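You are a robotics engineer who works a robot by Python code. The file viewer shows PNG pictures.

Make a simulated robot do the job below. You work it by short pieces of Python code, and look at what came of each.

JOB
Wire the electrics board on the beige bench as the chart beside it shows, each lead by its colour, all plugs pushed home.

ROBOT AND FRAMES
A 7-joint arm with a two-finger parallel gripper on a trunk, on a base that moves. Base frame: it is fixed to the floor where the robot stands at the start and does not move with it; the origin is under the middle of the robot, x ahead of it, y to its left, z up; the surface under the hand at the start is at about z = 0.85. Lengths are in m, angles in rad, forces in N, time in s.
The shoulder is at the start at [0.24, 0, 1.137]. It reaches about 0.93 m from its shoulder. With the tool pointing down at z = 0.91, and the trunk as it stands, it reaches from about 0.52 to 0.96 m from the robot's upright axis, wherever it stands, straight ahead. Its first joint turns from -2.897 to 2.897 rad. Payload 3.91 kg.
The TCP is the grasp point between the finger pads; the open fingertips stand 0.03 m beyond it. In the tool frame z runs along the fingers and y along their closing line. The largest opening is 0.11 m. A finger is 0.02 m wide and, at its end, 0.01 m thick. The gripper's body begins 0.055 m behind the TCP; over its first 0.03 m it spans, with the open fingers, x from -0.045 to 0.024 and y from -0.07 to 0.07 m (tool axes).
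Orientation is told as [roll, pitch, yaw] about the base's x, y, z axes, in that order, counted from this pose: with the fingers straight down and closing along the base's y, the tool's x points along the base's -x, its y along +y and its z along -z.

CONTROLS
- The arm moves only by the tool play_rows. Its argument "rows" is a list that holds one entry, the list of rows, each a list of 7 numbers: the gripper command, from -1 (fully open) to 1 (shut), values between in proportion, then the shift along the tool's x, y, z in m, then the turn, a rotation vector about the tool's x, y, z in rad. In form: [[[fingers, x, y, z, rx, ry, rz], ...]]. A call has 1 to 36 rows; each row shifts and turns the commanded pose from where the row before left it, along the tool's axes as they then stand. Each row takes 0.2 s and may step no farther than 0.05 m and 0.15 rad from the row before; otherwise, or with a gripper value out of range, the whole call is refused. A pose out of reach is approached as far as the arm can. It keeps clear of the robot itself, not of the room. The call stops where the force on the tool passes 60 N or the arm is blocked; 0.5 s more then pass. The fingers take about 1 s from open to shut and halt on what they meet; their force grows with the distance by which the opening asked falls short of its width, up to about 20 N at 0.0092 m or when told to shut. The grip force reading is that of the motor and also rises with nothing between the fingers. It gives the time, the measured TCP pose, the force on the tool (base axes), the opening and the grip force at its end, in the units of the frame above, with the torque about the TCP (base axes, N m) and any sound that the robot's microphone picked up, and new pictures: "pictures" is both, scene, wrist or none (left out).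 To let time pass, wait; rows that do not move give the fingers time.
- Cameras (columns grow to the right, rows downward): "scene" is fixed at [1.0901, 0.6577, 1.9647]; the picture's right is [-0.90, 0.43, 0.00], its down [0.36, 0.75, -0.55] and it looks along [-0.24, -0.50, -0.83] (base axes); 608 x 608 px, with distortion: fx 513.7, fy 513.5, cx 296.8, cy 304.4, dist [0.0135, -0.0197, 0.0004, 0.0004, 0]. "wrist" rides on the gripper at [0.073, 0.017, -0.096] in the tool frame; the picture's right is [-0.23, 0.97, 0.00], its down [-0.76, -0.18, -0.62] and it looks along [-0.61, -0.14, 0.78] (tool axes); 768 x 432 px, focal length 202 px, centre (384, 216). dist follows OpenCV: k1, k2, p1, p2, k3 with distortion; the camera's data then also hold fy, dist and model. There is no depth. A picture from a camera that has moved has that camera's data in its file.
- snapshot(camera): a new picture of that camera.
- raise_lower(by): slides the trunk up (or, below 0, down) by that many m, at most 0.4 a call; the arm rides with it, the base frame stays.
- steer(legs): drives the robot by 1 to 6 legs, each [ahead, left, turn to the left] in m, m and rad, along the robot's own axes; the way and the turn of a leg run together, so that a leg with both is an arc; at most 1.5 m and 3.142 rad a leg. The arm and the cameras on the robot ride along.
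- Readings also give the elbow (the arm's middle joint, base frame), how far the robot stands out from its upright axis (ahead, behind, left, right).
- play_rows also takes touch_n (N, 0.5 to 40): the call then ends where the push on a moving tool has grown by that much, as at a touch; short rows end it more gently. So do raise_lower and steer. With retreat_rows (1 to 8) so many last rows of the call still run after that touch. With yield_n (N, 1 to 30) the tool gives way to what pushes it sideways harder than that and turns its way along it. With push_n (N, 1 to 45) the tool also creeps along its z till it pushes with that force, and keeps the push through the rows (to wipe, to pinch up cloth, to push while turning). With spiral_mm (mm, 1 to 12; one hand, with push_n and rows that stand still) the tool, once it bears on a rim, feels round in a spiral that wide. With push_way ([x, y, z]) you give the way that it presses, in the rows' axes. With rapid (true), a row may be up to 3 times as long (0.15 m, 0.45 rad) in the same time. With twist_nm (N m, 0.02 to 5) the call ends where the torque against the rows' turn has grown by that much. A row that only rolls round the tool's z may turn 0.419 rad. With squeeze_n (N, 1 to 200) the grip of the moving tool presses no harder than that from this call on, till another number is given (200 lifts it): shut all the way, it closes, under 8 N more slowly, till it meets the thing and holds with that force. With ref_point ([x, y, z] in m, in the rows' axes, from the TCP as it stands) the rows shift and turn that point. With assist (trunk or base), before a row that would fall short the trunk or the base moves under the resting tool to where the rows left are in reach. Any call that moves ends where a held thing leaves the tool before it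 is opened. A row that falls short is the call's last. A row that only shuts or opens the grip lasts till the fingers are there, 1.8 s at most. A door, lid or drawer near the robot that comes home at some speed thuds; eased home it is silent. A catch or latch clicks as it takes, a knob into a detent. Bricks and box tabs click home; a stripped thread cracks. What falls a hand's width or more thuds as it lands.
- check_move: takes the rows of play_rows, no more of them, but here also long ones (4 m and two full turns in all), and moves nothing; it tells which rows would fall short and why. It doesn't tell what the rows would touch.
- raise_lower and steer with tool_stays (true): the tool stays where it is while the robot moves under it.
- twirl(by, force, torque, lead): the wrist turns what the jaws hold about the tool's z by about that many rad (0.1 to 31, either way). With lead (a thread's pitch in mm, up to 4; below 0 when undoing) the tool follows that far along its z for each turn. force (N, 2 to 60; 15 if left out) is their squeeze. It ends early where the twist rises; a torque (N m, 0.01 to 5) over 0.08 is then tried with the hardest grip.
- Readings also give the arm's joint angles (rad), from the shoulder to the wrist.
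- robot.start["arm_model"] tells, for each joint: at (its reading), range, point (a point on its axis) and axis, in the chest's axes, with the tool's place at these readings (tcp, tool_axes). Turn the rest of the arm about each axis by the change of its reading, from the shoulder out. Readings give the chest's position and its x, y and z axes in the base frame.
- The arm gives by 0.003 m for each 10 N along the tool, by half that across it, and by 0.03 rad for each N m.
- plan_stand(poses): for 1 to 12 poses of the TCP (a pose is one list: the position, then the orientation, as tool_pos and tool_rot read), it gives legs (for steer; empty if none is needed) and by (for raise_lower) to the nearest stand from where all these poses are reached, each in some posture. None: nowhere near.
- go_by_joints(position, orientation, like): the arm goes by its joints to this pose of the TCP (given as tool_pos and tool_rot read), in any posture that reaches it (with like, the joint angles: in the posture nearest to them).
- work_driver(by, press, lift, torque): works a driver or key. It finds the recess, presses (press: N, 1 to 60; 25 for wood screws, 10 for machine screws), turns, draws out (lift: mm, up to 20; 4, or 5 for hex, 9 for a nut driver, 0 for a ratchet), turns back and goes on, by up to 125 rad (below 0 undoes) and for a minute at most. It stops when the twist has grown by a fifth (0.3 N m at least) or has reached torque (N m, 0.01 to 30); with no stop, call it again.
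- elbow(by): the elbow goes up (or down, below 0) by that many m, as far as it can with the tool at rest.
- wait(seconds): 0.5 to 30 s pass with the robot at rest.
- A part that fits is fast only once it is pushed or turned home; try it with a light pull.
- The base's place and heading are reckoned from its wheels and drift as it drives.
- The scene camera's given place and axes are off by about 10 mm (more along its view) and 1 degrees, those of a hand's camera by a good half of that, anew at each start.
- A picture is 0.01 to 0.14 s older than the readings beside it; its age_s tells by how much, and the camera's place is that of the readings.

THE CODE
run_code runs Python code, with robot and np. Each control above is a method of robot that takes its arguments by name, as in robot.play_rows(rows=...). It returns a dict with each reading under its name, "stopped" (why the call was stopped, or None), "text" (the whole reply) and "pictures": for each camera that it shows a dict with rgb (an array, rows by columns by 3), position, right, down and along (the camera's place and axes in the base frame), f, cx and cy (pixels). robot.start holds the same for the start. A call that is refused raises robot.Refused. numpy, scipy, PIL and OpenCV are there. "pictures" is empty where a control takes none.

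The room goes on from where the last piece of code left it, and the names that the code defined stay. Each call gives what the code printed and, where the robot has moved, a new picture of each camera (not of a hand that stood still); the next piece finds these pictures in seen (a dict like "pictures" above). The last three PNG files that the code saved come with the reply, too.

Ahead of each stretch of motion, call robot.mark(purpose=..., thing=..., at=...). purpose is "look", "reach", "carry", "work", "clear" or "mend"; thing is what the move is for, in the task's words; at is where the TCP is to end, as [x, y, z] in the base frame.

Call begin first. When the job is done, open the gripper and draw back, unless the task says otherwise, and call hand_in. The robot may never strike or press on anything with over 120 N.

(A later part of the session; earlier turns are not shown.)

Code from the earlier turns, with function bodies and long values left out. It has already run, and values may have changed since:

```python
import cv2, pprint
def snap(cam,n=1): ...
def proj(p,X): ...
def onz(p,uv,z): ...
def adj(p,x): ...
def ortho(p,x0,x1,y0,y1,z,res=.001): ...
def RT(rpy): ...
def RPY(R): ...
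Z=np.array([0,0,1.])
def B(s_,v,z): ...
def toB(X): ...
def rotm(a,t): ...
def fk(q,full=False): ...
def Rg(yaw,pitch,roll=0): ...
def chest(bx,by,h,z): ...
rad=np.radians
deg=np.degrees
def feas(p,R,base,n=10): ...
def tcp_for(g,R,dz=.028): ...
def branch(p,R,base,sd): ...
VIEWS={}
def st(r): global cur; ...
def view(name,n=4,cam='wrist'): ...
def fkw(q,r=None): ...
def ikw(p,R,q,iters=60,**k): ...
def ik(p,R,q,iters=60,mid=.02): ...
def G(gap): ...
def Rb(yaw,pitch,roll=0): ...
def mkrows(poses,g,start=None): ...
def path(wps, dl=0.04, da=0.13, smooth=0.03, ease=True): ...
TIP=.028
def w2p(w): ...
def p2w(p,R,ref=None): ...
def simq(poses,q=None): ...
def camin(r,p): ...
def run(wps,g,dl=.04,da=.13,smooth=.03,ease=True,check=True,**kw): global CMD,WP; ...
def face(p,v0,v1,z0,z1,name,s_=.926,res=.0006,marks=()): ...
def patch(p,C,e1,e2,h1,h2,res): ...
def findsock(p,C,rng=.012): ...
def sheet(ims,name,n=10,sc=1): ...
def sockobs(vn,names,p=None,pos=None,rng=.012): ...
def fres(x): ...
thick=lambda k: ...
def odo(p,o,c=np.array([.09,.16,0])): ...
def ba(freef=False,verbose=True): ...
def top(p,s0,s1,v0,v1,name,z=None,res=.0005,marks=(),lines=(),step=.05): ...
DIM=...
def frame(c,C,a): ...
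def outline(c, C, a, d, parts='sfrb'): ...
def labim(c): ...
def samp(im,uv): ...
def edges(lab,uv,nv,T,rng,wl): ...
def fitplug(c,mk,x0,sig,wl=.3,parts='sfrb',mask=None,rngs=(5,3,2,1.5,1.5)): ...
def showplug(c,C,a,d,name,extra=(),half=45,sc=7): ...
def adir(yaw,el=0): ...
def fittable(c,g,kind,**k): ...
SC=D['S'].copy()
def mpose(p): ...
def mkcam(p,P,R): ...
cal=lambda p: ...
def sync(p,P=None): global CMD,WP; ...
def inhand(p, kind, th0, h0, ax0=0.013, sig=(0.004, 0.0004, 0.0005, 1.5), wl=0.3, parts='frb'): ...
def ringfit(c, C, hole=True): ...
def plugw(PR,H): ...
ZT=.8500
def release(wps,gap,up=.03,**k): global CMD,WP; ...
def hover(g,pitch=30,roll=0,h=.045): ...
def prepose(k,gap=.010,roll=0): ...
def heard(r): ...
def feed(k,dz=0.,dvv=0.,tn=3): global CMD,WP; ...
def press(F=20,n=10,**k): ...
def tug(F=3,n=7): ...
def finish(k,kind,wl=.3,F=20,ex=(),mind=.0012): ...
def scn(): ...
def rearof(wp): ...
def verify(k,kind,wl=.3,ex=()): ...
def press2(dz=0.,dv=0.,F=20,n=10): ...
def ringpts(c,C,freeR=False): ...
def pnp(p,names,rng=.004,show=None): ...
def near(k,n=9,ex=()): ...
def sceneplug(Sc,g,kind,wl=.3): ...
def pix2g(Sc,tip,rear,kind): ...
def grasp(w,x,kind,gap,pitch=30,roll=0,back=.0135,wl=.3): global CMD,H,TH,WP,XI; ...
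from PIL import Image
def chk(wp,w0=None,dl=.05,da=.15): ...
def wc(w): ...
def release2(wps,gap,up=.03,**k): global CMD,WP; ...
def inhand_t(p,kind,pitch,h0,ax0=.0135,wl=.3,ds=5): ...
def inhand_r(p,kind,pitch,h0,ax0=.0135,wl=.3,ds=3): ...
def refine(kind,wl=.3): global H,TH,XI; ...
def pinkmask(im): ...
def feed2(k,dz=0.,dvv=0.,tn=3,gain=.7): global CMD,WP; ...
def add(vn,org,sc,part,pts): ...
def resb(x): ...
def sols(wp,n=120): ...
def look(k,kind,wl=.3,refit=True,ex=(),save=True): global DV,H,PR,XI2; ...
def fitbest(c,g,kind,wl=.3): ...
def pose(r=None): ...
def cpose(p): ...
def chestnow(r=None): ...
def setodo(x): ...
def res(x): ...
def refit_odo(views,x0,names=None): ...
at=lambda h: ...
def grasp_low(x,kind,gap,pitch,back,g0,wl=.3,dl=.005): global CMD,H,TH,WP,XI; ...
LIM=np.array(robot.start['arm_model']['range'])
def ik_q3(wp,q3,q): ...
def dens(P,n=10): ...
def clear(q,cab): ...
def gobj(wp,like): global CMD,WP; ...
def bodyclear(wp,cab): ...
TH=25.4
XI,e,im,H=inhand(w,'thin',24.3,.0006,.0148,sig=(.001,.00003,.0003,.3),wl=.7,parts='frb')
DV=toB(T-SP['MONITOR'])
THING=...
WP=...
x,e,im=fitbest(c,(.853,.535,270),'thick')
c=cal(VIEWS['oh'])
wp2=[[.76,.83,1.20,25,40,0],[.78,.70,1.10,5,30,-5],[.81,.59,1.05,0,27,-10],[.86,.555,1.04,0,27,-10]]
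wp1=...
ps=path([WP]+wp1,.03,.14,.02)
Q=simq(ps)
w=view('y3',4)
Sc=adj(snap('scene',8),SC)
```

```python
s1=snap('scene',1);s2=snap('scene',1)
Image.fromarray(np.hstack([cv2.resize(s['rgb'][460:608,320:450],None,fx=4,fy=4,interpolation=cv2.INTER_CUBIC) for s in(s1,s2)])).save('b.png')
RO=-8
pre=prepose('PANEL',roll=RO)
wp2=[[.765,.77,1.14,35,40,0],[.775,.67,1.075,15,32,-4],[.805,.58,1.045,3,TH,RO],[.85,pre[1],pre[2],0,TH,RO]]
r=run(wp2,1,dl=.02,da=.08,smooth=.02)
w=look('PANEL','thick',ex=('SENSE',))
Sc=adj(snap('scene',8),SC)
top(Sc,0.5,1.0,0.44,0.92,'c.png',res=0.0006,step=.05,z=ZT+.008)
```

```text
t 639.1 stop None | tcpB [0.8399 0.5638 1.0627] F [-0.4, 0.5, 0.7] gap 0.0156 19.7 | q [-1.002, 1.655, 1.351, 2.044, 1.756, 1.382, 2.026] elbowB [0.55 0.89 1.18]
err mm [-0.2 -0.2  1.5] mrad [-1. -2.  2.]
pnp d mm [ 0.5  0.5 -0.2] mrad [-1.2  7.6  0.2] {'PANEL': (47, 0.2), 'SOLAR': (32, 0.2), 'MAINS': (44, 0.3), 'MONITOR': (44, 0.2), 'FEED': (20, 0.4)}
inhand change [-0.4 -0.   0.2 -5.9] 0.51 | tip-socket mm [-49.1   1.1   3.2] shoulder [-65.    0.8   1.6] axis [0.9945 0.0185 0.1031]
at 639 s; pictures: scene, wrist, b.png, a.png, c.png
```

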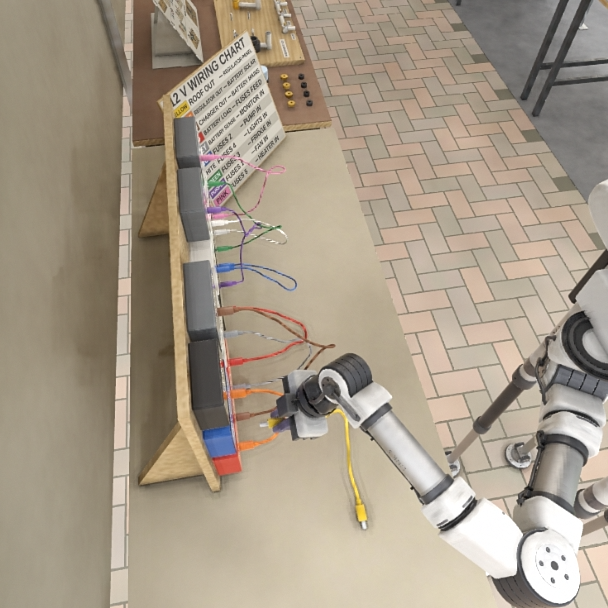

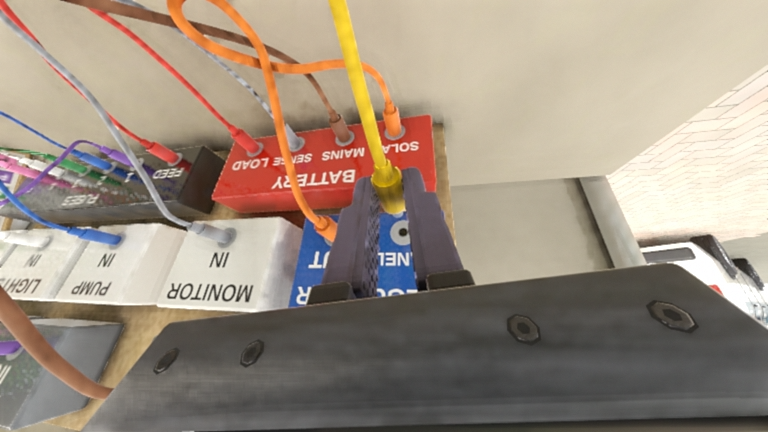

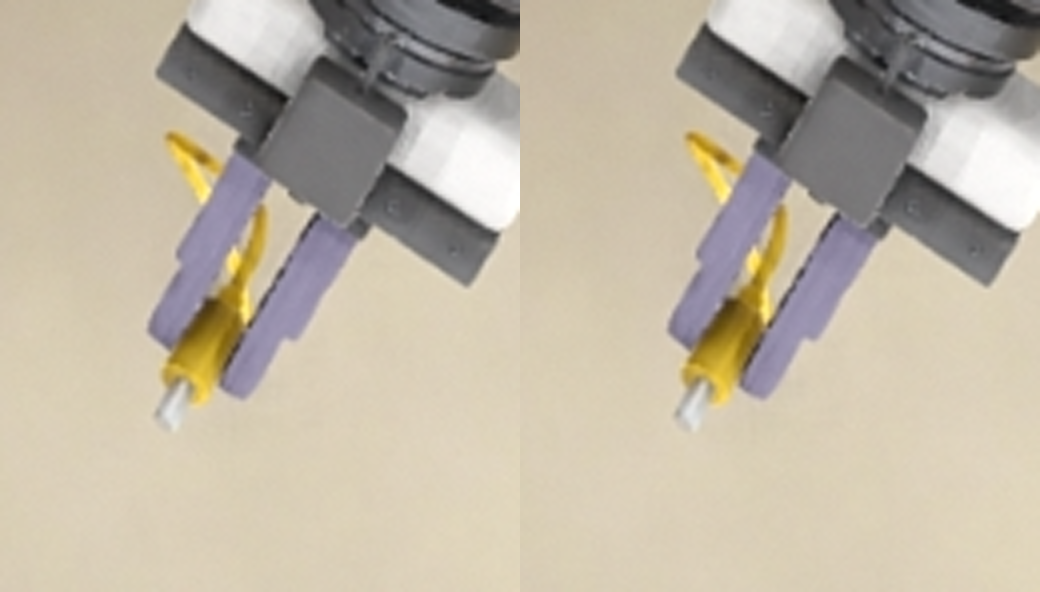

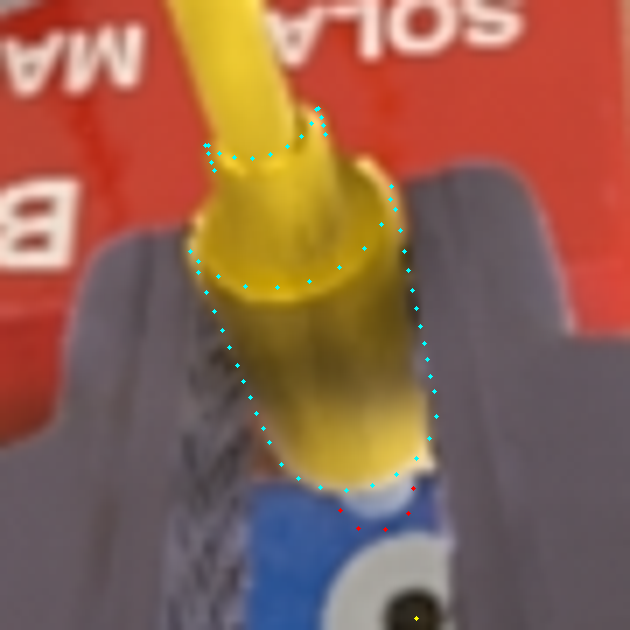

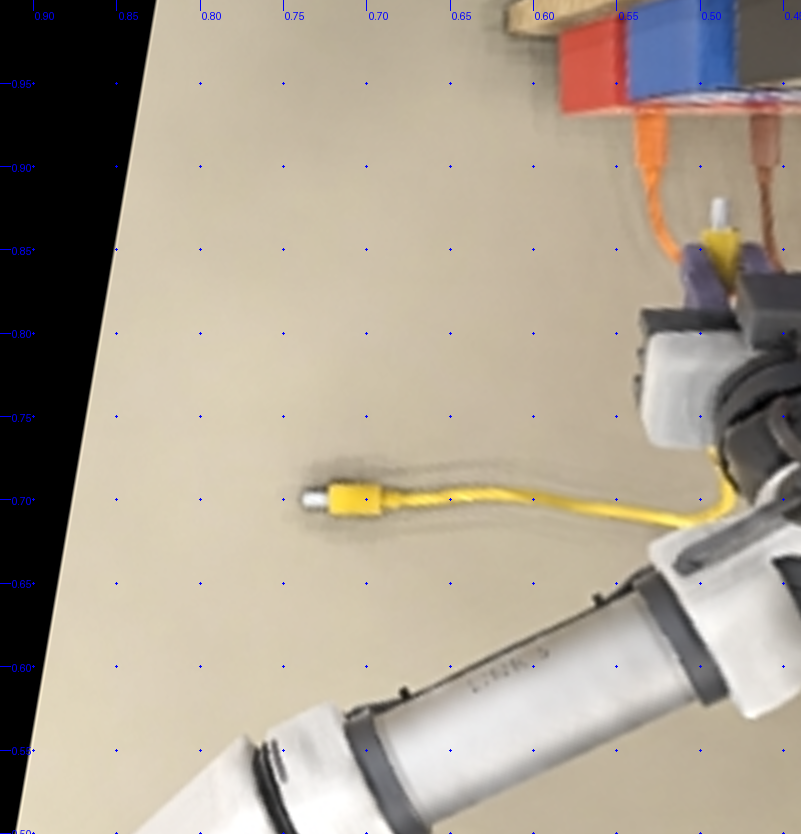

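```python
w8=view('y4',12)
ims=[]
for p_ in(21.5,23,24.5):
    X,e,im,H_=inhand(w8,'thick',p_,XI[1],XI[0],sig=(.004,.00003,.0008,.02),parts='sf');print(X,e);ims.append(im)
sheet(ims,'a.png')
kk=[k for k in VIEWS if k.startswith('r')][-1]
crop=lambda w:cv2.resize(w['rgb'][150:225,360:420],None,fx=10,fy=10,interpolation=cv2.INTER_CUBIC)
im=np.hstack([crop(VIEWS[kk]),crop(w8)]);im[::50]=(0,0,0)
Image.fromarray(im).save('b.png')
```

```text
[ 0.0148  0.0022 -0.0001 21.5003] 0.5594797032094085
[ 0.0153  0.0022 -0.0001 23.0002] 0.5570989365900979
[ 0.0157  0.0022 -0.0001 24.5001] 0.5695677478231361
at 639 s; pictures: a.png, b.png
```

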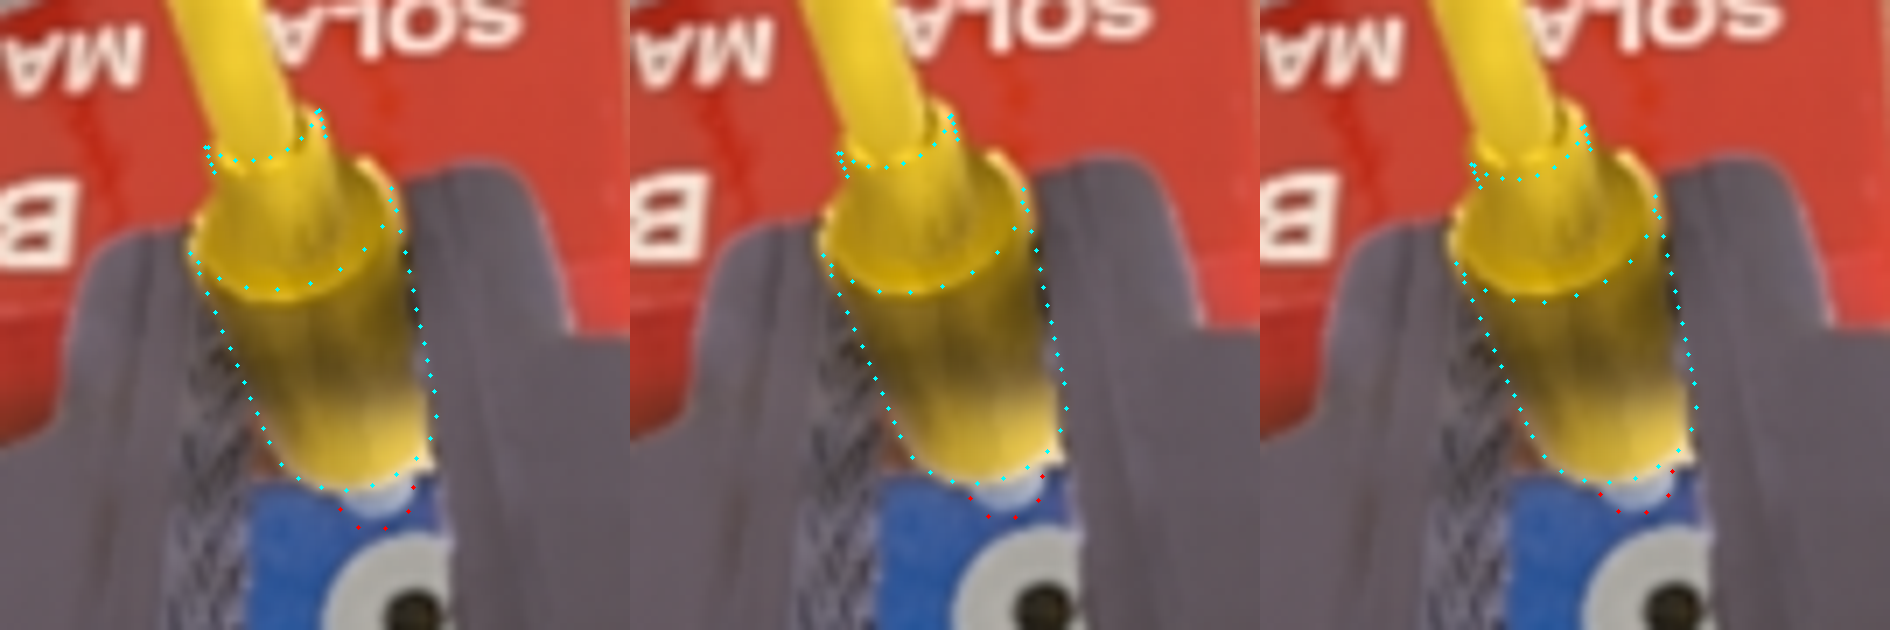

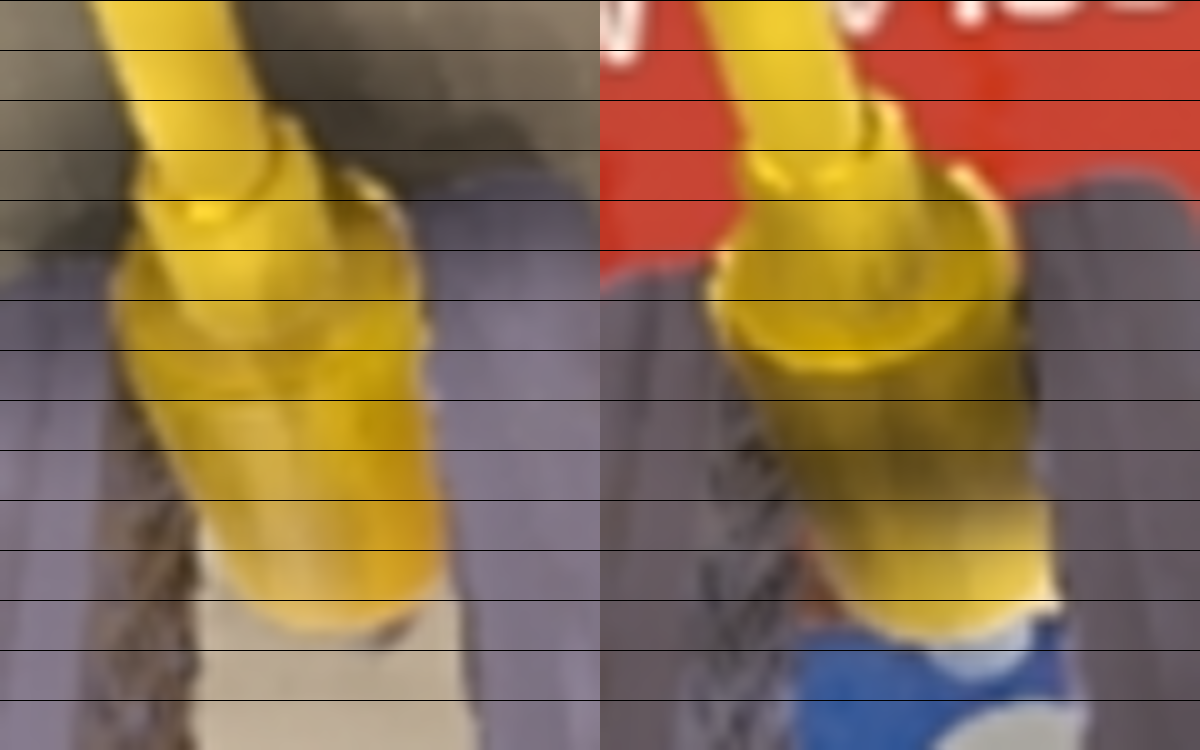

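```python
XI,e,im,H=inhand(w8,'thick',23.5,XI[1],XI[0],sig=(.004,.00003,.0008,.02),parts='sf');TH=23.6;print(XI)
H_keep=H;XI_keep=XI.copy()
pre=prepose('PANEL',roll=RO)
r=run([pre],1,dl=.012,da=.03,smooth=0,touch_n=5)
w=look('PANEL','thick',ex=('SENSE',),refit=False)
```

```text
[ 0.0155  0.0022 -0.0001 23.5001]
t 641.1 stop None | tcpB [0.8784 0.5629 1.0634] F [0.0, 0.1, 0.2] gap 0.0156 19.9 | q [-0.916, 1.663, 1.363, 1.862, 1.695, 1.393, 2.143] elbowB [0.57 0.86 1.18]
err mm [-1.5 -0.9  1.2] mrad [  4. -12.  -4.]
pnp d mm [0.9 0.5 0. ] mrad [-3.3  3.1  0.5] {'PANEL': (36, 0.4), 'REGOUT': (39, 0.3), 'SOLAR': (44, 0.2), 'MAINS': (46, 0.3), 'MONITOR': (44, 0.3)}
inhand change [-0.9 -0.   0.1 -1.4] 0.53 | tip-socket mm [-10.4  -0.4   1.1] shoulder [-26.4  -0.3   0.9] axis [ 0.9999 -0.0038  0.0094]
at 641 s; pictures: scene, wrist, a.png
```

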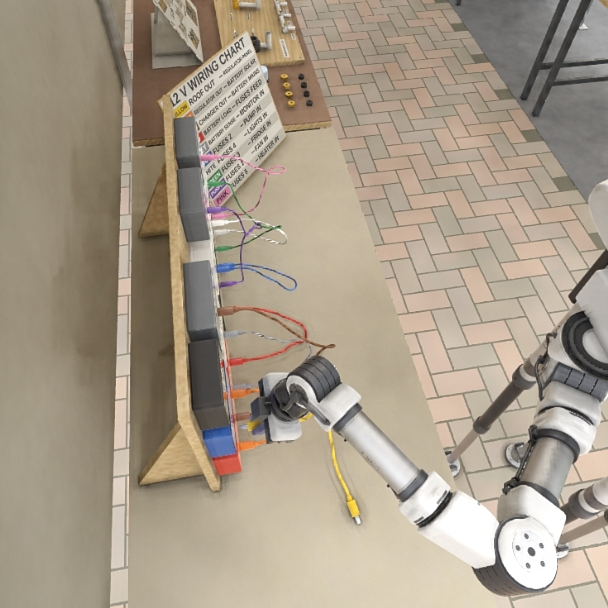

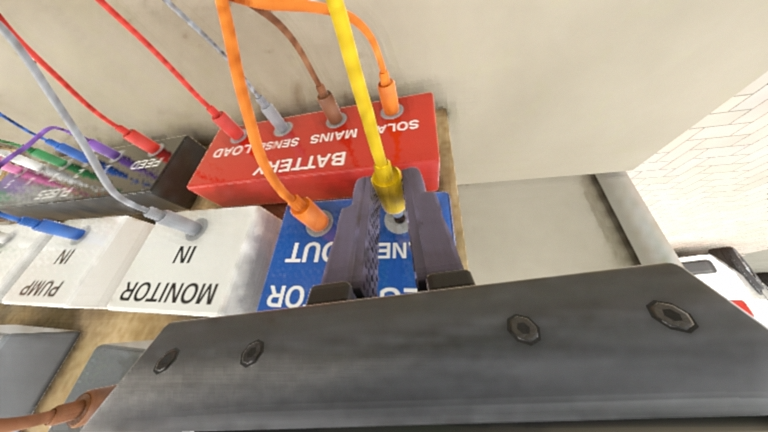

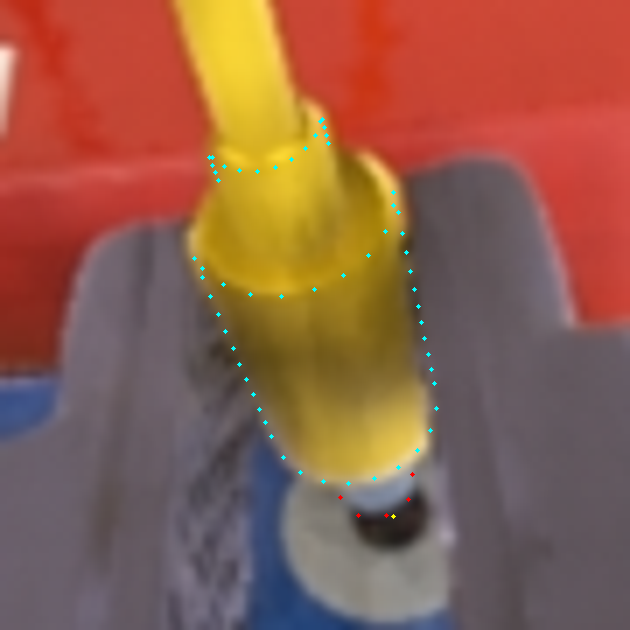

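```python
XI2=XI.copy()
r=feed2('PANEL',dz=-.0003)
print(toB(r['contact_force']))
w=look('PANEL','thick',ex=('SENSE',),refit=False)
```

```text
t 644.0 stop stopped in row 11: the force on the tool changed by as much as was asked; the commanded pose now lies on the row's line, as far along as the tool got | tcpB [0.8907 0.5634 1.0623] F [-0.7, 1.0, 0.6] gap 0.0156 20.0 | q [-0.89, 1.665, 1.372, 1.812, 1.691, 1.391, 2.168] elbowB [0.57 0.86 1.18]
[-0.9418  0.7766  0.6   ]
pnp d mm [ 0.4  0.3 -0.6] mrad [-2.7  2.2  0.2] {'PANEL': (28, 0.4), 'REGOUT': (41, 0.3), 'SOLAR': (33, 0.1), 'MAINS': (46, 0.3), 'MONITOR': (46, 0.2)}
inhand change [-0.7 -0.   0.1 -1.7] 0.57 | tip-socket mm [ 1.8 -0.9 -0.3] shoulder [-14.2  -0.8  -0.3] axis [ 1.     -0.004   0.0017]
at 645 s; pictures: scene, wrist, a.png
```

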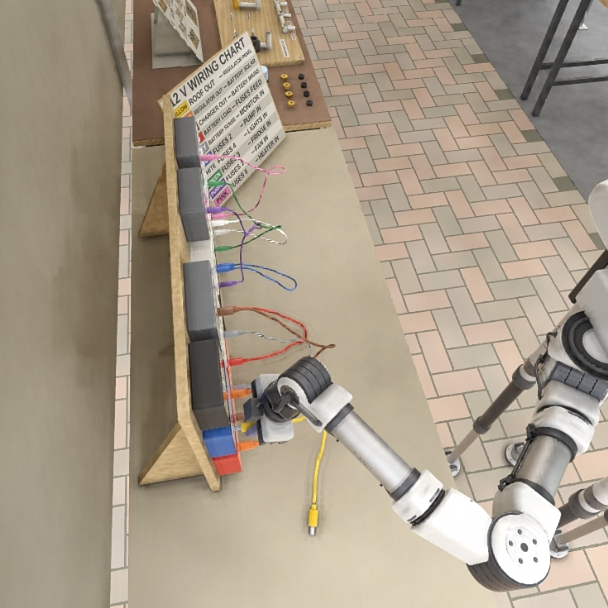

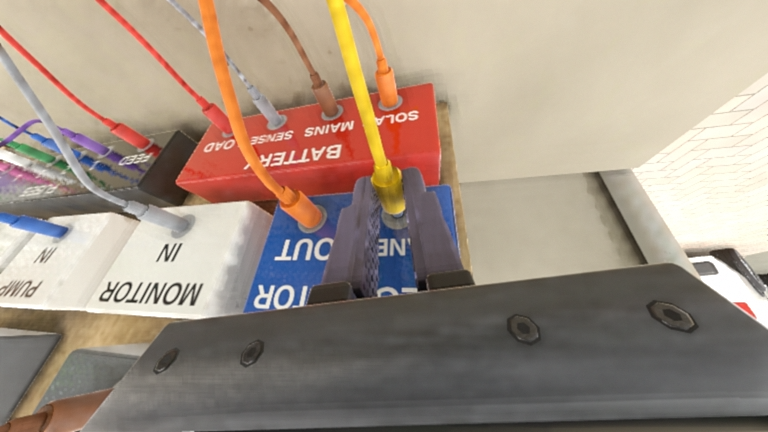

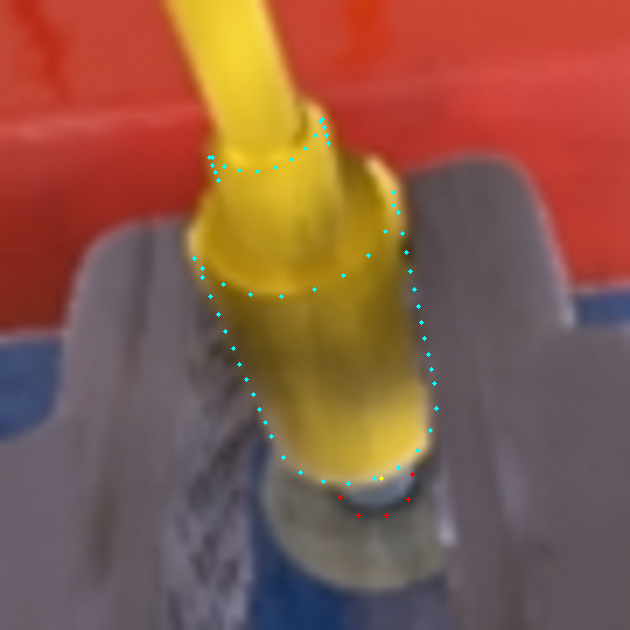

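```python
XI2=XI.copy();XI2[3]=WP[4]
r=feed2('PANEL',dz=-.0001,dvv=.0002,tn=4)
print(toB(r['contact_force']))
w=look('PANEL','thick',ex=('SENSE',),refit=False)
if DV[0]>.002: ok=finish('PANEL','thick',mind=.001,ex=('SENSE',))
```

```text
t 647.6 stop stopped in row 8: the force on the tool changed by as much as was asked; the commanded pose now lies on the row's line, as far along as the tool got | tcpB [0.894  0.5644 1.0641] F [-0.1, 0.0, -0.4] gap 0.0156 20.2 | q [-0.883, 1.667, 1.372, 1.798, 1.689, 1.389, 2.176] elbowB [0.58 0.85 1.18]
[-0.0964 -0.0267 -0.4   ]
pnp d mm [ 0.6 -0.6 -0.3] mrad [-3.5  2.2  0.1] {'PANEL': (30, 0.5), 'REGOUT': (39, 0.3), 'SOLAR': (41, 0.2), 'MAINS': (46, 0.3), 'MONITOR': (45, 0.3)}
inhand change [-0.8 -0.   0.1 -1.6] 0.58 | tip-socket mm [ 5.2 -0.3  0.3] shoulder [-10.8  -0.3   0.2] axis [ 1.     -0.0032  0.0023]
pnp d mm [ 0.6 -0.6 -0.3] mrad [-3.2  2.3  0.1] {'PANEL': (29, 0.5), 'REGOUT': (40, 0.3), 'SOLAR': (40, 0.2), 'MAINS': (46, 0.3), 'MONITOR': (46, 0.3)}
inhand change [-0.8 -0.   0.  -1.8] 0.58 | tip-socket mm [ 4.4 -0.2  1.2] shoulder [-11.6  -0.2   0.7] axis [0.9994 0.0011 0.0332]
t 649.8 stop None | tcpB [0.9045 0.5641 1.0639] F [-18.0, 7.7, -1.2] gap 0.0159 20.0 | q [-0.853, 1.669, 1.379, 1.737, 1.676, 1.395, 2.21] elbowB [0.58 0.85 1.18]
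  press: F [-19.4   2.6  -1.2] heard snap []
pnp d mm [ 1.2 -0.1 -0.6] mrad [-3.3 -0.5  0.6] {'REGOUT': (43, 0.3), 'SOLAR': (41, 0.2), 'MAINS': (48, 0.2), 'MONITOR': (51, 0.3)}
inhand change [-0.4 -0.   0.  -0.5] 0.57 | tip-socket mm [15.8 -0.5  0.2] shoulder [-0.2 -0.4  0.3] axis [ 1.     -0.0045 -0.0038]
t 651.4 stop None | tcpB [0.9053 0.5627 1.0626] F [4.9, -1.8, 1.0] gap 0.0155 20.3 | q [-0.869, 1.667, 1.379, 1.765, 1.691, 1.379, 2.192] elbowB [0.58 0.85 1.18]
  pull: F [ 5.2 -0.4  1. ] heard None
pnp d mm [ 0.4 -0.1 -0.7] mrad [-4.1  3.7  1.3] {'REGOUT': (42, 0.3), 'SOLAR': (41, 0.2), 'MAINS': (46, 0.2), 'MONITOR': (47, 0.2)}
inhand change [-0.8 -0.   0.  -2.3] 0.56 | tip-socket mm [14.6 -0.2  1.1] shoulder [-1.4 -0.3  0.3] axis [0.9989 0.002  0.0464]
PANEL HOLDS
at 651 s; pictures: scene, wrist, a.png
```

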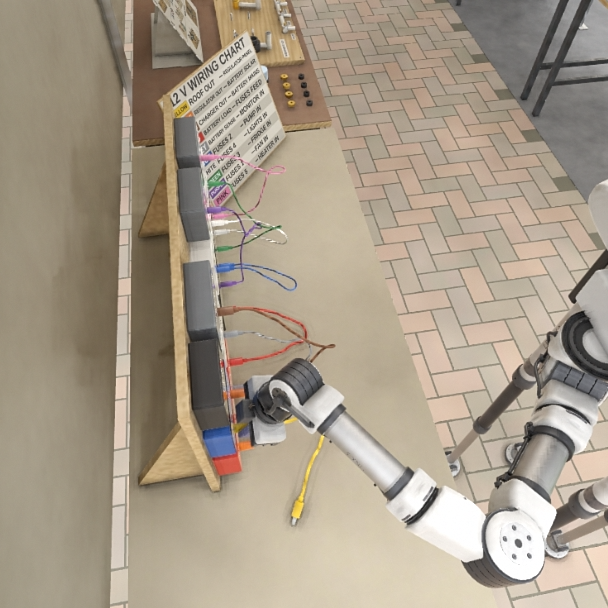

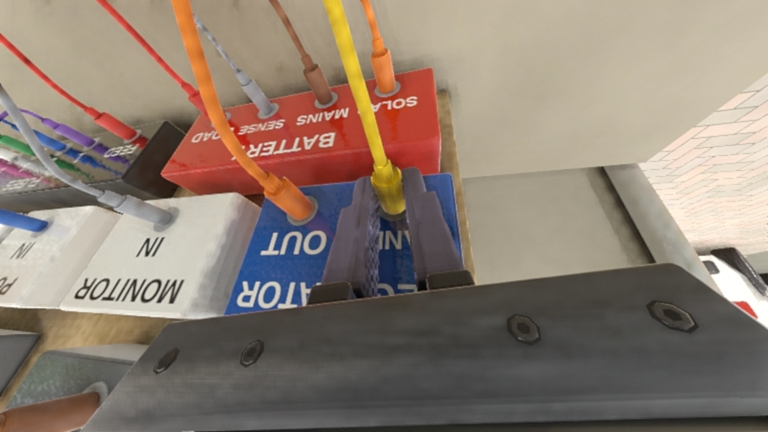

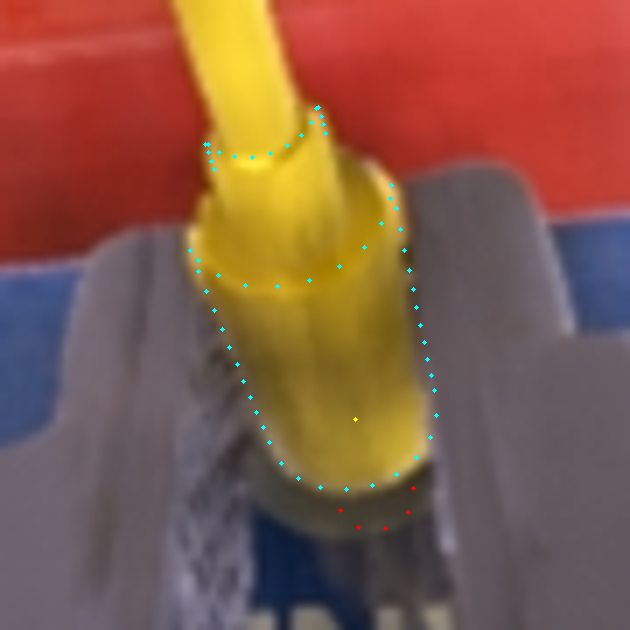

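```python
Sc=adj(snap('scene',8),SC)
top(Sc,0.62,.98,0.44,0.84,'a.png',res=0.0004,step=.02,z=ZT+.008)
print(toB(Sc['position']))
```

```text
[0.8747 0.9238 1.9643]
at 651 s; pictures: a.png
```

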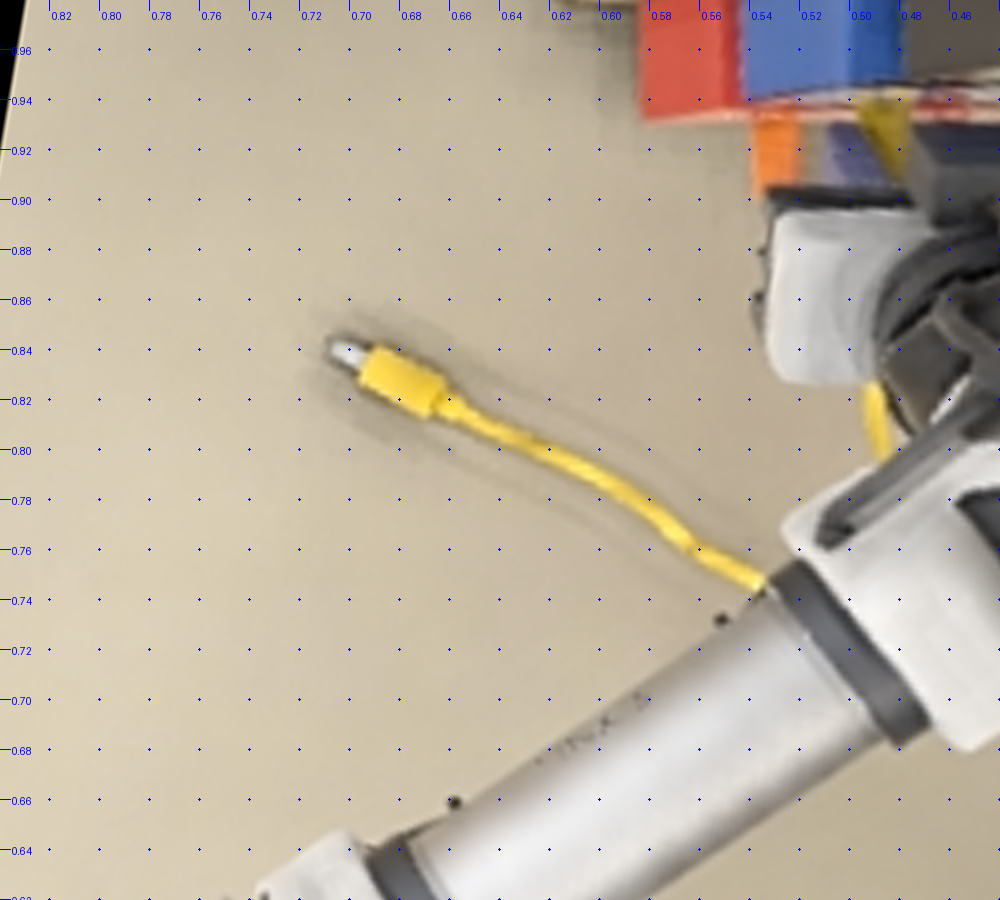

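```python
g=(.834,.692,62)
hv=[.833,.692,ZT+.06,62,22,0]
mid=[[.855,.60,1.09,8,24,-6],[.835,.68,1.06,32,23,0],[.838,.71,.97,56,22,0]]
Q=simq(path([WP]+mid+[hv]));print(Q[:,:7].max(0).round(2),Q[:,7].max())
robot.mark(purpose='reach',thing=THING,at=list(w2p(hv)[0]))
r=release(mid+[hv],.03,up=.035,dl=.035)
w=view('y5',6);c=cal(w)
Sc=adj(snap('scene',8),SC)
top(Sc,0.62,.98,0.44,0.84,'b.png',res=0.0005,step=.02,z=ZT+.008)
x,e,im=fitbest(c,g,'thick');print(x,e)
sheet([im],'a.png')
```

```text
[-0.9   1.81  1.7   1.96  1.84  1.6   2.16] 4.3992007944033693e-13
t 655.3 stop None | tcpB [0.829  0.6888 0.9342] F [0.0, 0.0, 0.3] gap 0.0301 0.1 | q [-0.997, 1.651, 1.67, 1.909, 1.869, 1.614, 1.133] elbowB [0.55 0.88 1.17]
err mm [-2.1  0.6 -1.8]
[ 0.8363  0.6905 66.1224] 0.5920668420927159
at 655 s; pictures: scene, wrist, b.png, a.png
```

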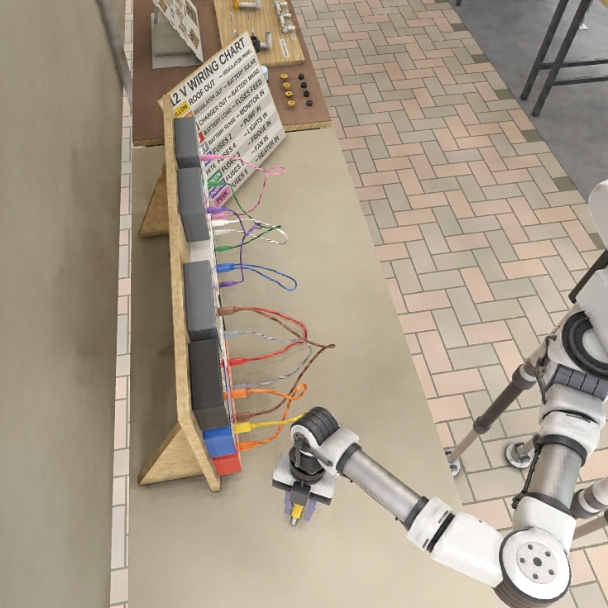

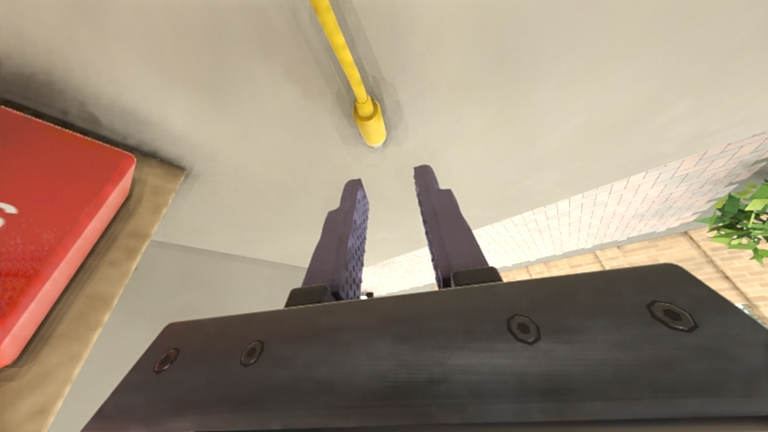

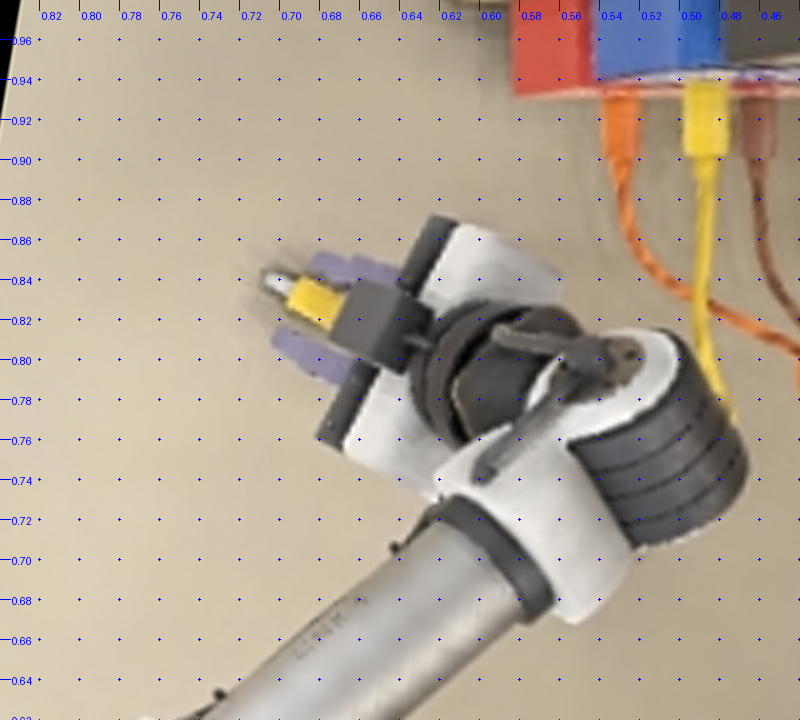

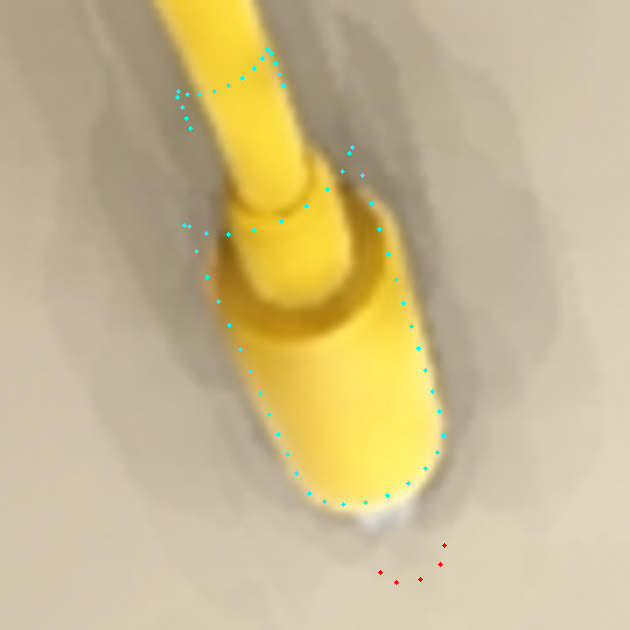

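```python
d=DIM['thick']
def mkt(x):
    t=rad(x[3]);a=adir(x[2])*np.cos(t)-Z*np.sin(t)
    z=max(d['r']*np.cos(t),(d['Lp']-.001)*np.sin(t)+d['rp']*np.cos(t))
    return B(x[0],x[1],ZT+z),a,d
ims=[];res=[]
w=view('y6',12);c=cal(w)
for t0 in(12,18,24,30):
    x_,e=fitplug(c,mkt,np.array([.836,.692,63,t0]),np.array([.006,.006,8,6]),wl=.3);print(t0,x_,e);res.append(x_);ims.append(showplug(c,*mkt(x_),None))
sheet(ims[:3],'a.png')
C,a,_=mkt(res[1]);print(proj(Sc,C),proj(Sc,C+a*d['Lp']))
sheet([showplug(Sc,*mkt(res[1]),None)],'b.png')
```

```text
12 [ 0.8349  0.6876 60.5252 23.1216] 0.32516973836713614
18 [ 0.8349  0.6876 60.5376 23.0389] 0.32733498074291667
24 [ 0.8349  0.6876 60.5496 23.119 ] 0.32120502089257896
30 [ 0.833   0.6849 59.6244 37.9147] 0.5578291171763862
[294.2847 513.5808] [291.8027 521.504 ]
at 655 s; pictures: a.png, b.png
```

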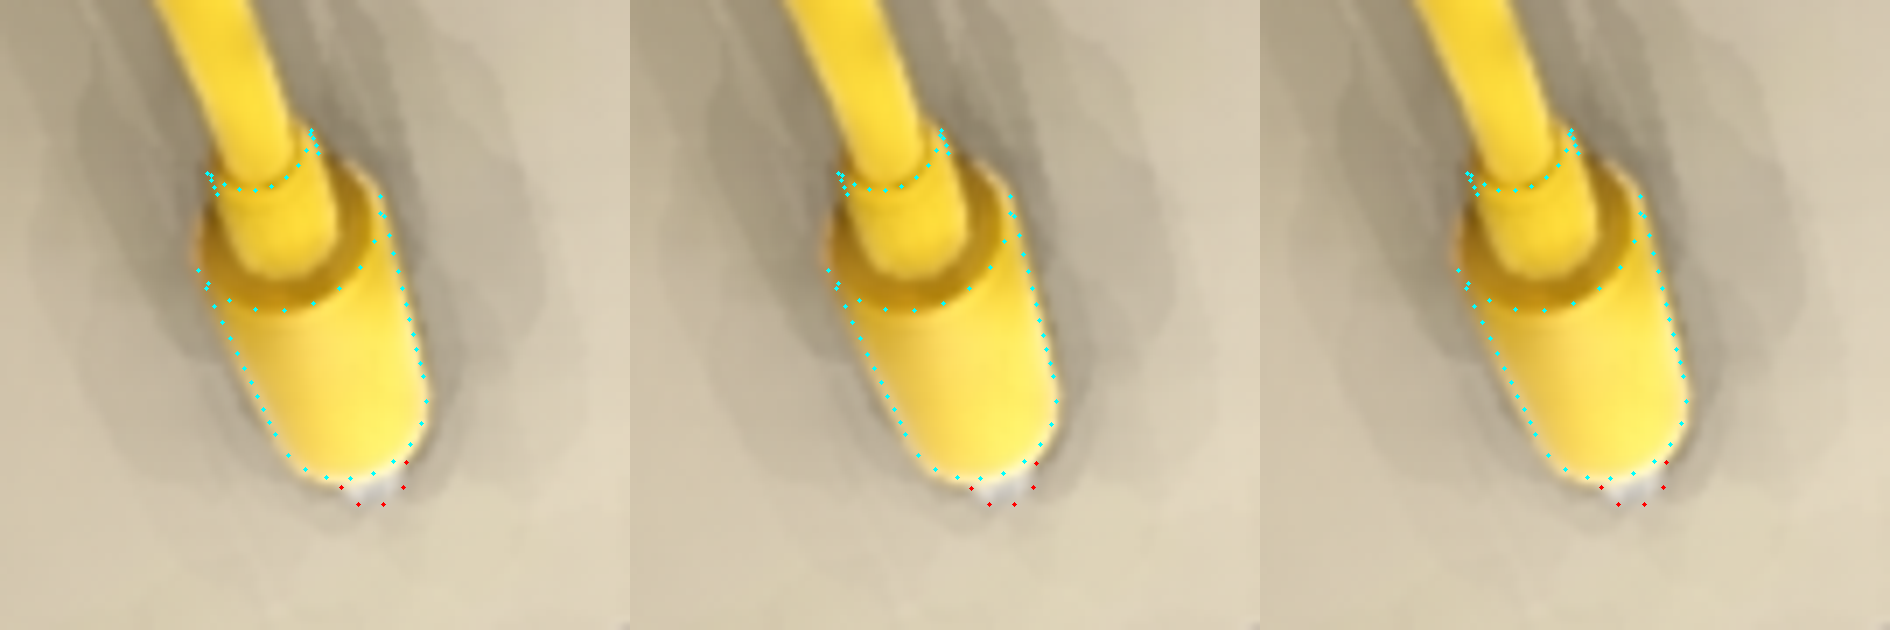

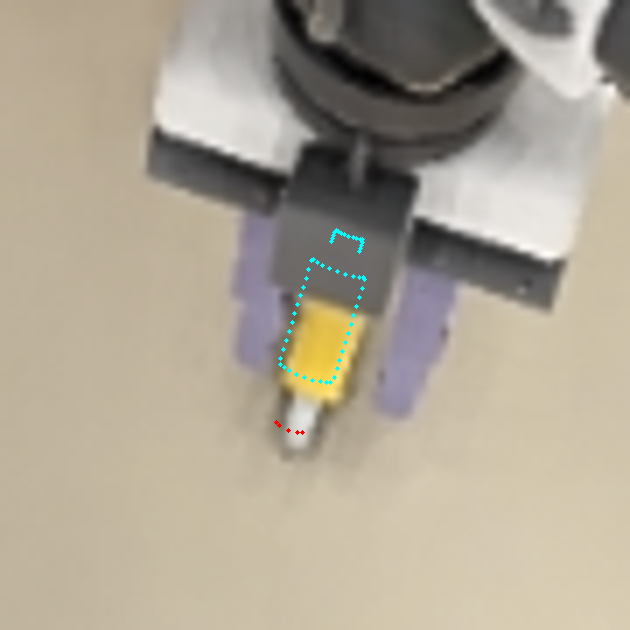

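```python
xt=res[1].copy();C,a,_=mkt(xt);t=rad(xt[3]);upv=adir(xt[2])*np.sin(t)+Z*np.cos(t)
REL=26.5;tp=toB(C-a*.0158-upv*.0028);wg=[tp[0],tp[1],tp[2],xt[2],REL-xt[3],0];print(wg)
sync(w)
robot.mark(purpose='reach',thing=THING,at=list(w2p(wg)[0]))
u1=np.array(wg)+[0,0,.025,0,0,0];u2=np.array(wg)+[0,0,.004,0,0,0]
ps=path([WP,u1,u2],.006,.06,.004,False)+path([u2,wg],.002,.1,0,False)
r=st(robot.play_rows(rows=[mkrows(ps,G(.028))],touch_n=2.5))
wo=view('y7',12);co=cal(wo);sync(wo);print(WP)
xt2,e=fitplug(co,mkt,xt,np.array([.004,.004,5,4]),wl=.3);print(xt2,e)
def toinhand(C,a,P):
    p,R=P;Cl=R.T@(C-p)-[0,0,TIP];al=R.T@a;th=np.arctan2(al[2],-al[0]);A=np.array([-np.cos(th),0,np.sin(th)]);Up=np.array([-np.sin(th),0,-np.cos(th)])
    return np.array([Cl@A,Cl@Up,Cl[1],deg(th)]),deg(al[1])
print(toinhand(*mkt(xt2)[:2],mpose(wo)),toinhand(*mkt(xt)[:2],mpose(wo)))
sheet([showplug(co,*mkt(xt2),None)],'a.png')
```

```text
[np.float64(0.8271958687483935), np.float64(0.6740357338665502), np.float64(0.86315806093436), np.float64(60.5375923471581), np.float64(3.4610816768568), 0]
t 658.2 stop None | tcpB [0.8284 0.6776 0.8919] F [-0.3, 0.6, -0.4] gap 0.0284 0.1 | q [-1.025, 1.518, 1.642, 1.78, 1.698, 1.529, 1.316] elbowB [0.54 0.89 1.12]
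[ 0.8266  0.6735  0.8641 60.5999  3.676   0.1148]
[ 0.8356  0.6891 60.812  22.8149] 0.41384333114761856
(array([ 0.0184,  0.0027, -0.0002, 26.4914]), np.float64(0.15106340005921232)) (array([ 0.0169,  0.0022, -0.0003, 26.7148]), np.float64(-0.10222483114448103))
at 658 s; pictures: scene, wrist, a.png
```

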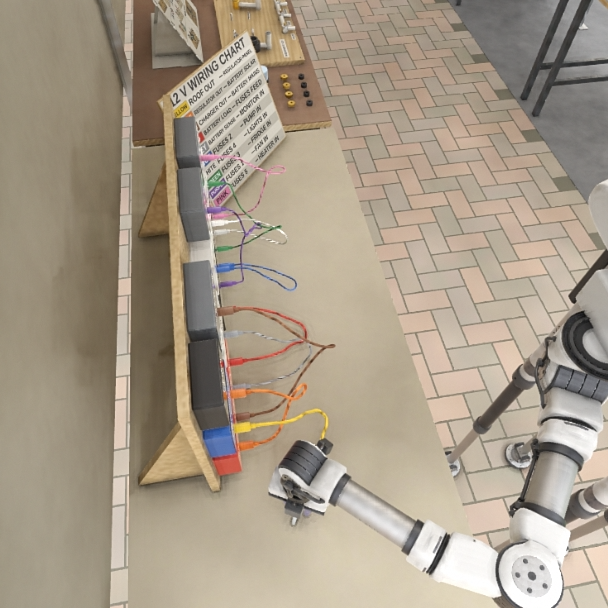

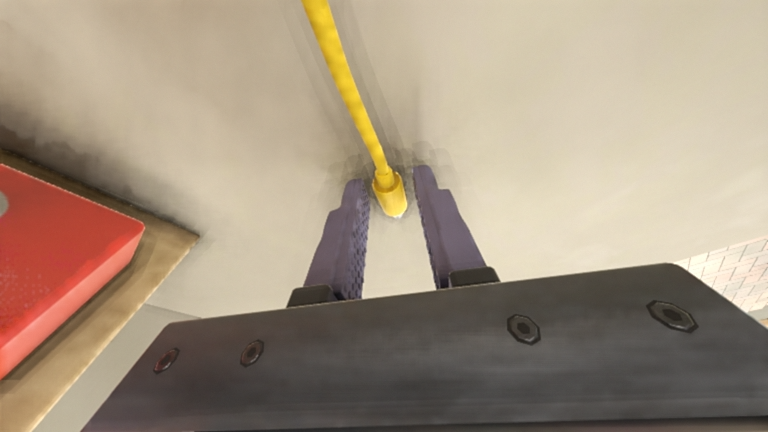

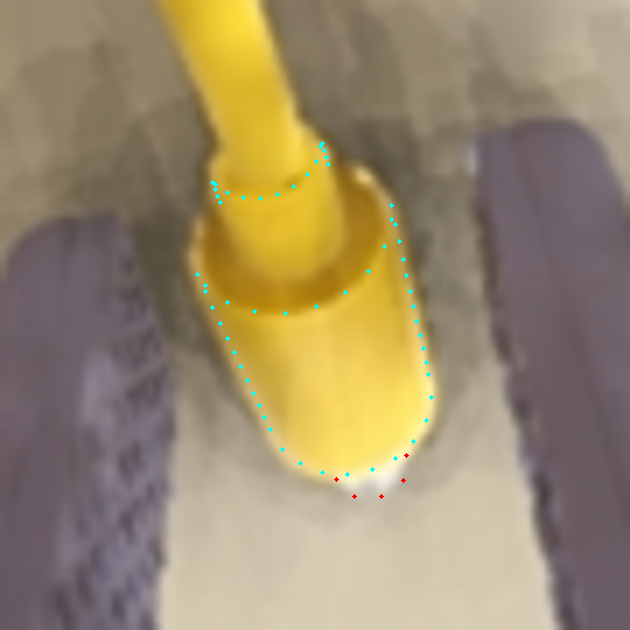

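```python
r=st(robot.play_rows(rows=[[[1,0,0,0,0,0,0]]]))
w=view('r%d'%len(VIEWS),10);sync(w);wgr=w
XI,e,im,H=inhand(w,'thick',26.5,.0026,.018,sig=(.003,.00003,.0004,.5),parts='sfrb');print(XI,e);sheet([im],'a.png');TH=XI[3]
for RO in(-10,0,10):
    pre=prepose('ROOF',roll=RO)
    wp=[[.815,.675,.90,56,8,0],[.78,.66,1.0,40,18,0],[.765,.61,1.11,15,26,0],[.80,.55,1.16,3,TH,RO],[.85,pre[1],pre[2],0,TH,RO],list(np.array(pre)+[.027,0,0,0,0,0])]
    Q=simq(path([WP]+wp));print(RO,Q[:,:7].max(0).round(2),Q[:,7].max(),Q[-1].round(2));chk(wp)
```

```text
t 659.0 stop None | tcpB [0.8284 0.6775 0.8919] F [-0.1, 0.3, 0.2] gap 0.0157 19.6 | q [-1.025, 1.518, 1.642, 1.78, 1.698, 1.529, 1.316] elbowB [0.54 0.89 1.12]
[ 0.0189  0.0026 -0.0004 26.1597] 0.4902714159916876
-10 [-0.8   1.87  1.63  2.19  1.69  1.6   2.19] 5.066137152395114e-13 [-0.8   1.82  1.21  1.64  1.55  1.49  2.19  0.    0.58  0.82  1.24]
11 every row is in reach
0 [-0.74  1.92  1.63  2.19  1.69  1.61  2.21] 3.7838465944160663e-13 [-0.74  1.89  1.28  1.62  1.6   1.57  2.21  0.    0.59  0.8   1.27]
11 every row is in reach
10 [-0.68  1.99  1.63  2.18  1.69  1.68  2.23] 3.7465868032659036e-13 [-0.68  1.96  1.34  1.61  1.65  1.64  2.23  0.    0.6   0.78  1.28]
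11 every row is in reach
at 659 s; pictures: scene, wrist, a.png
```

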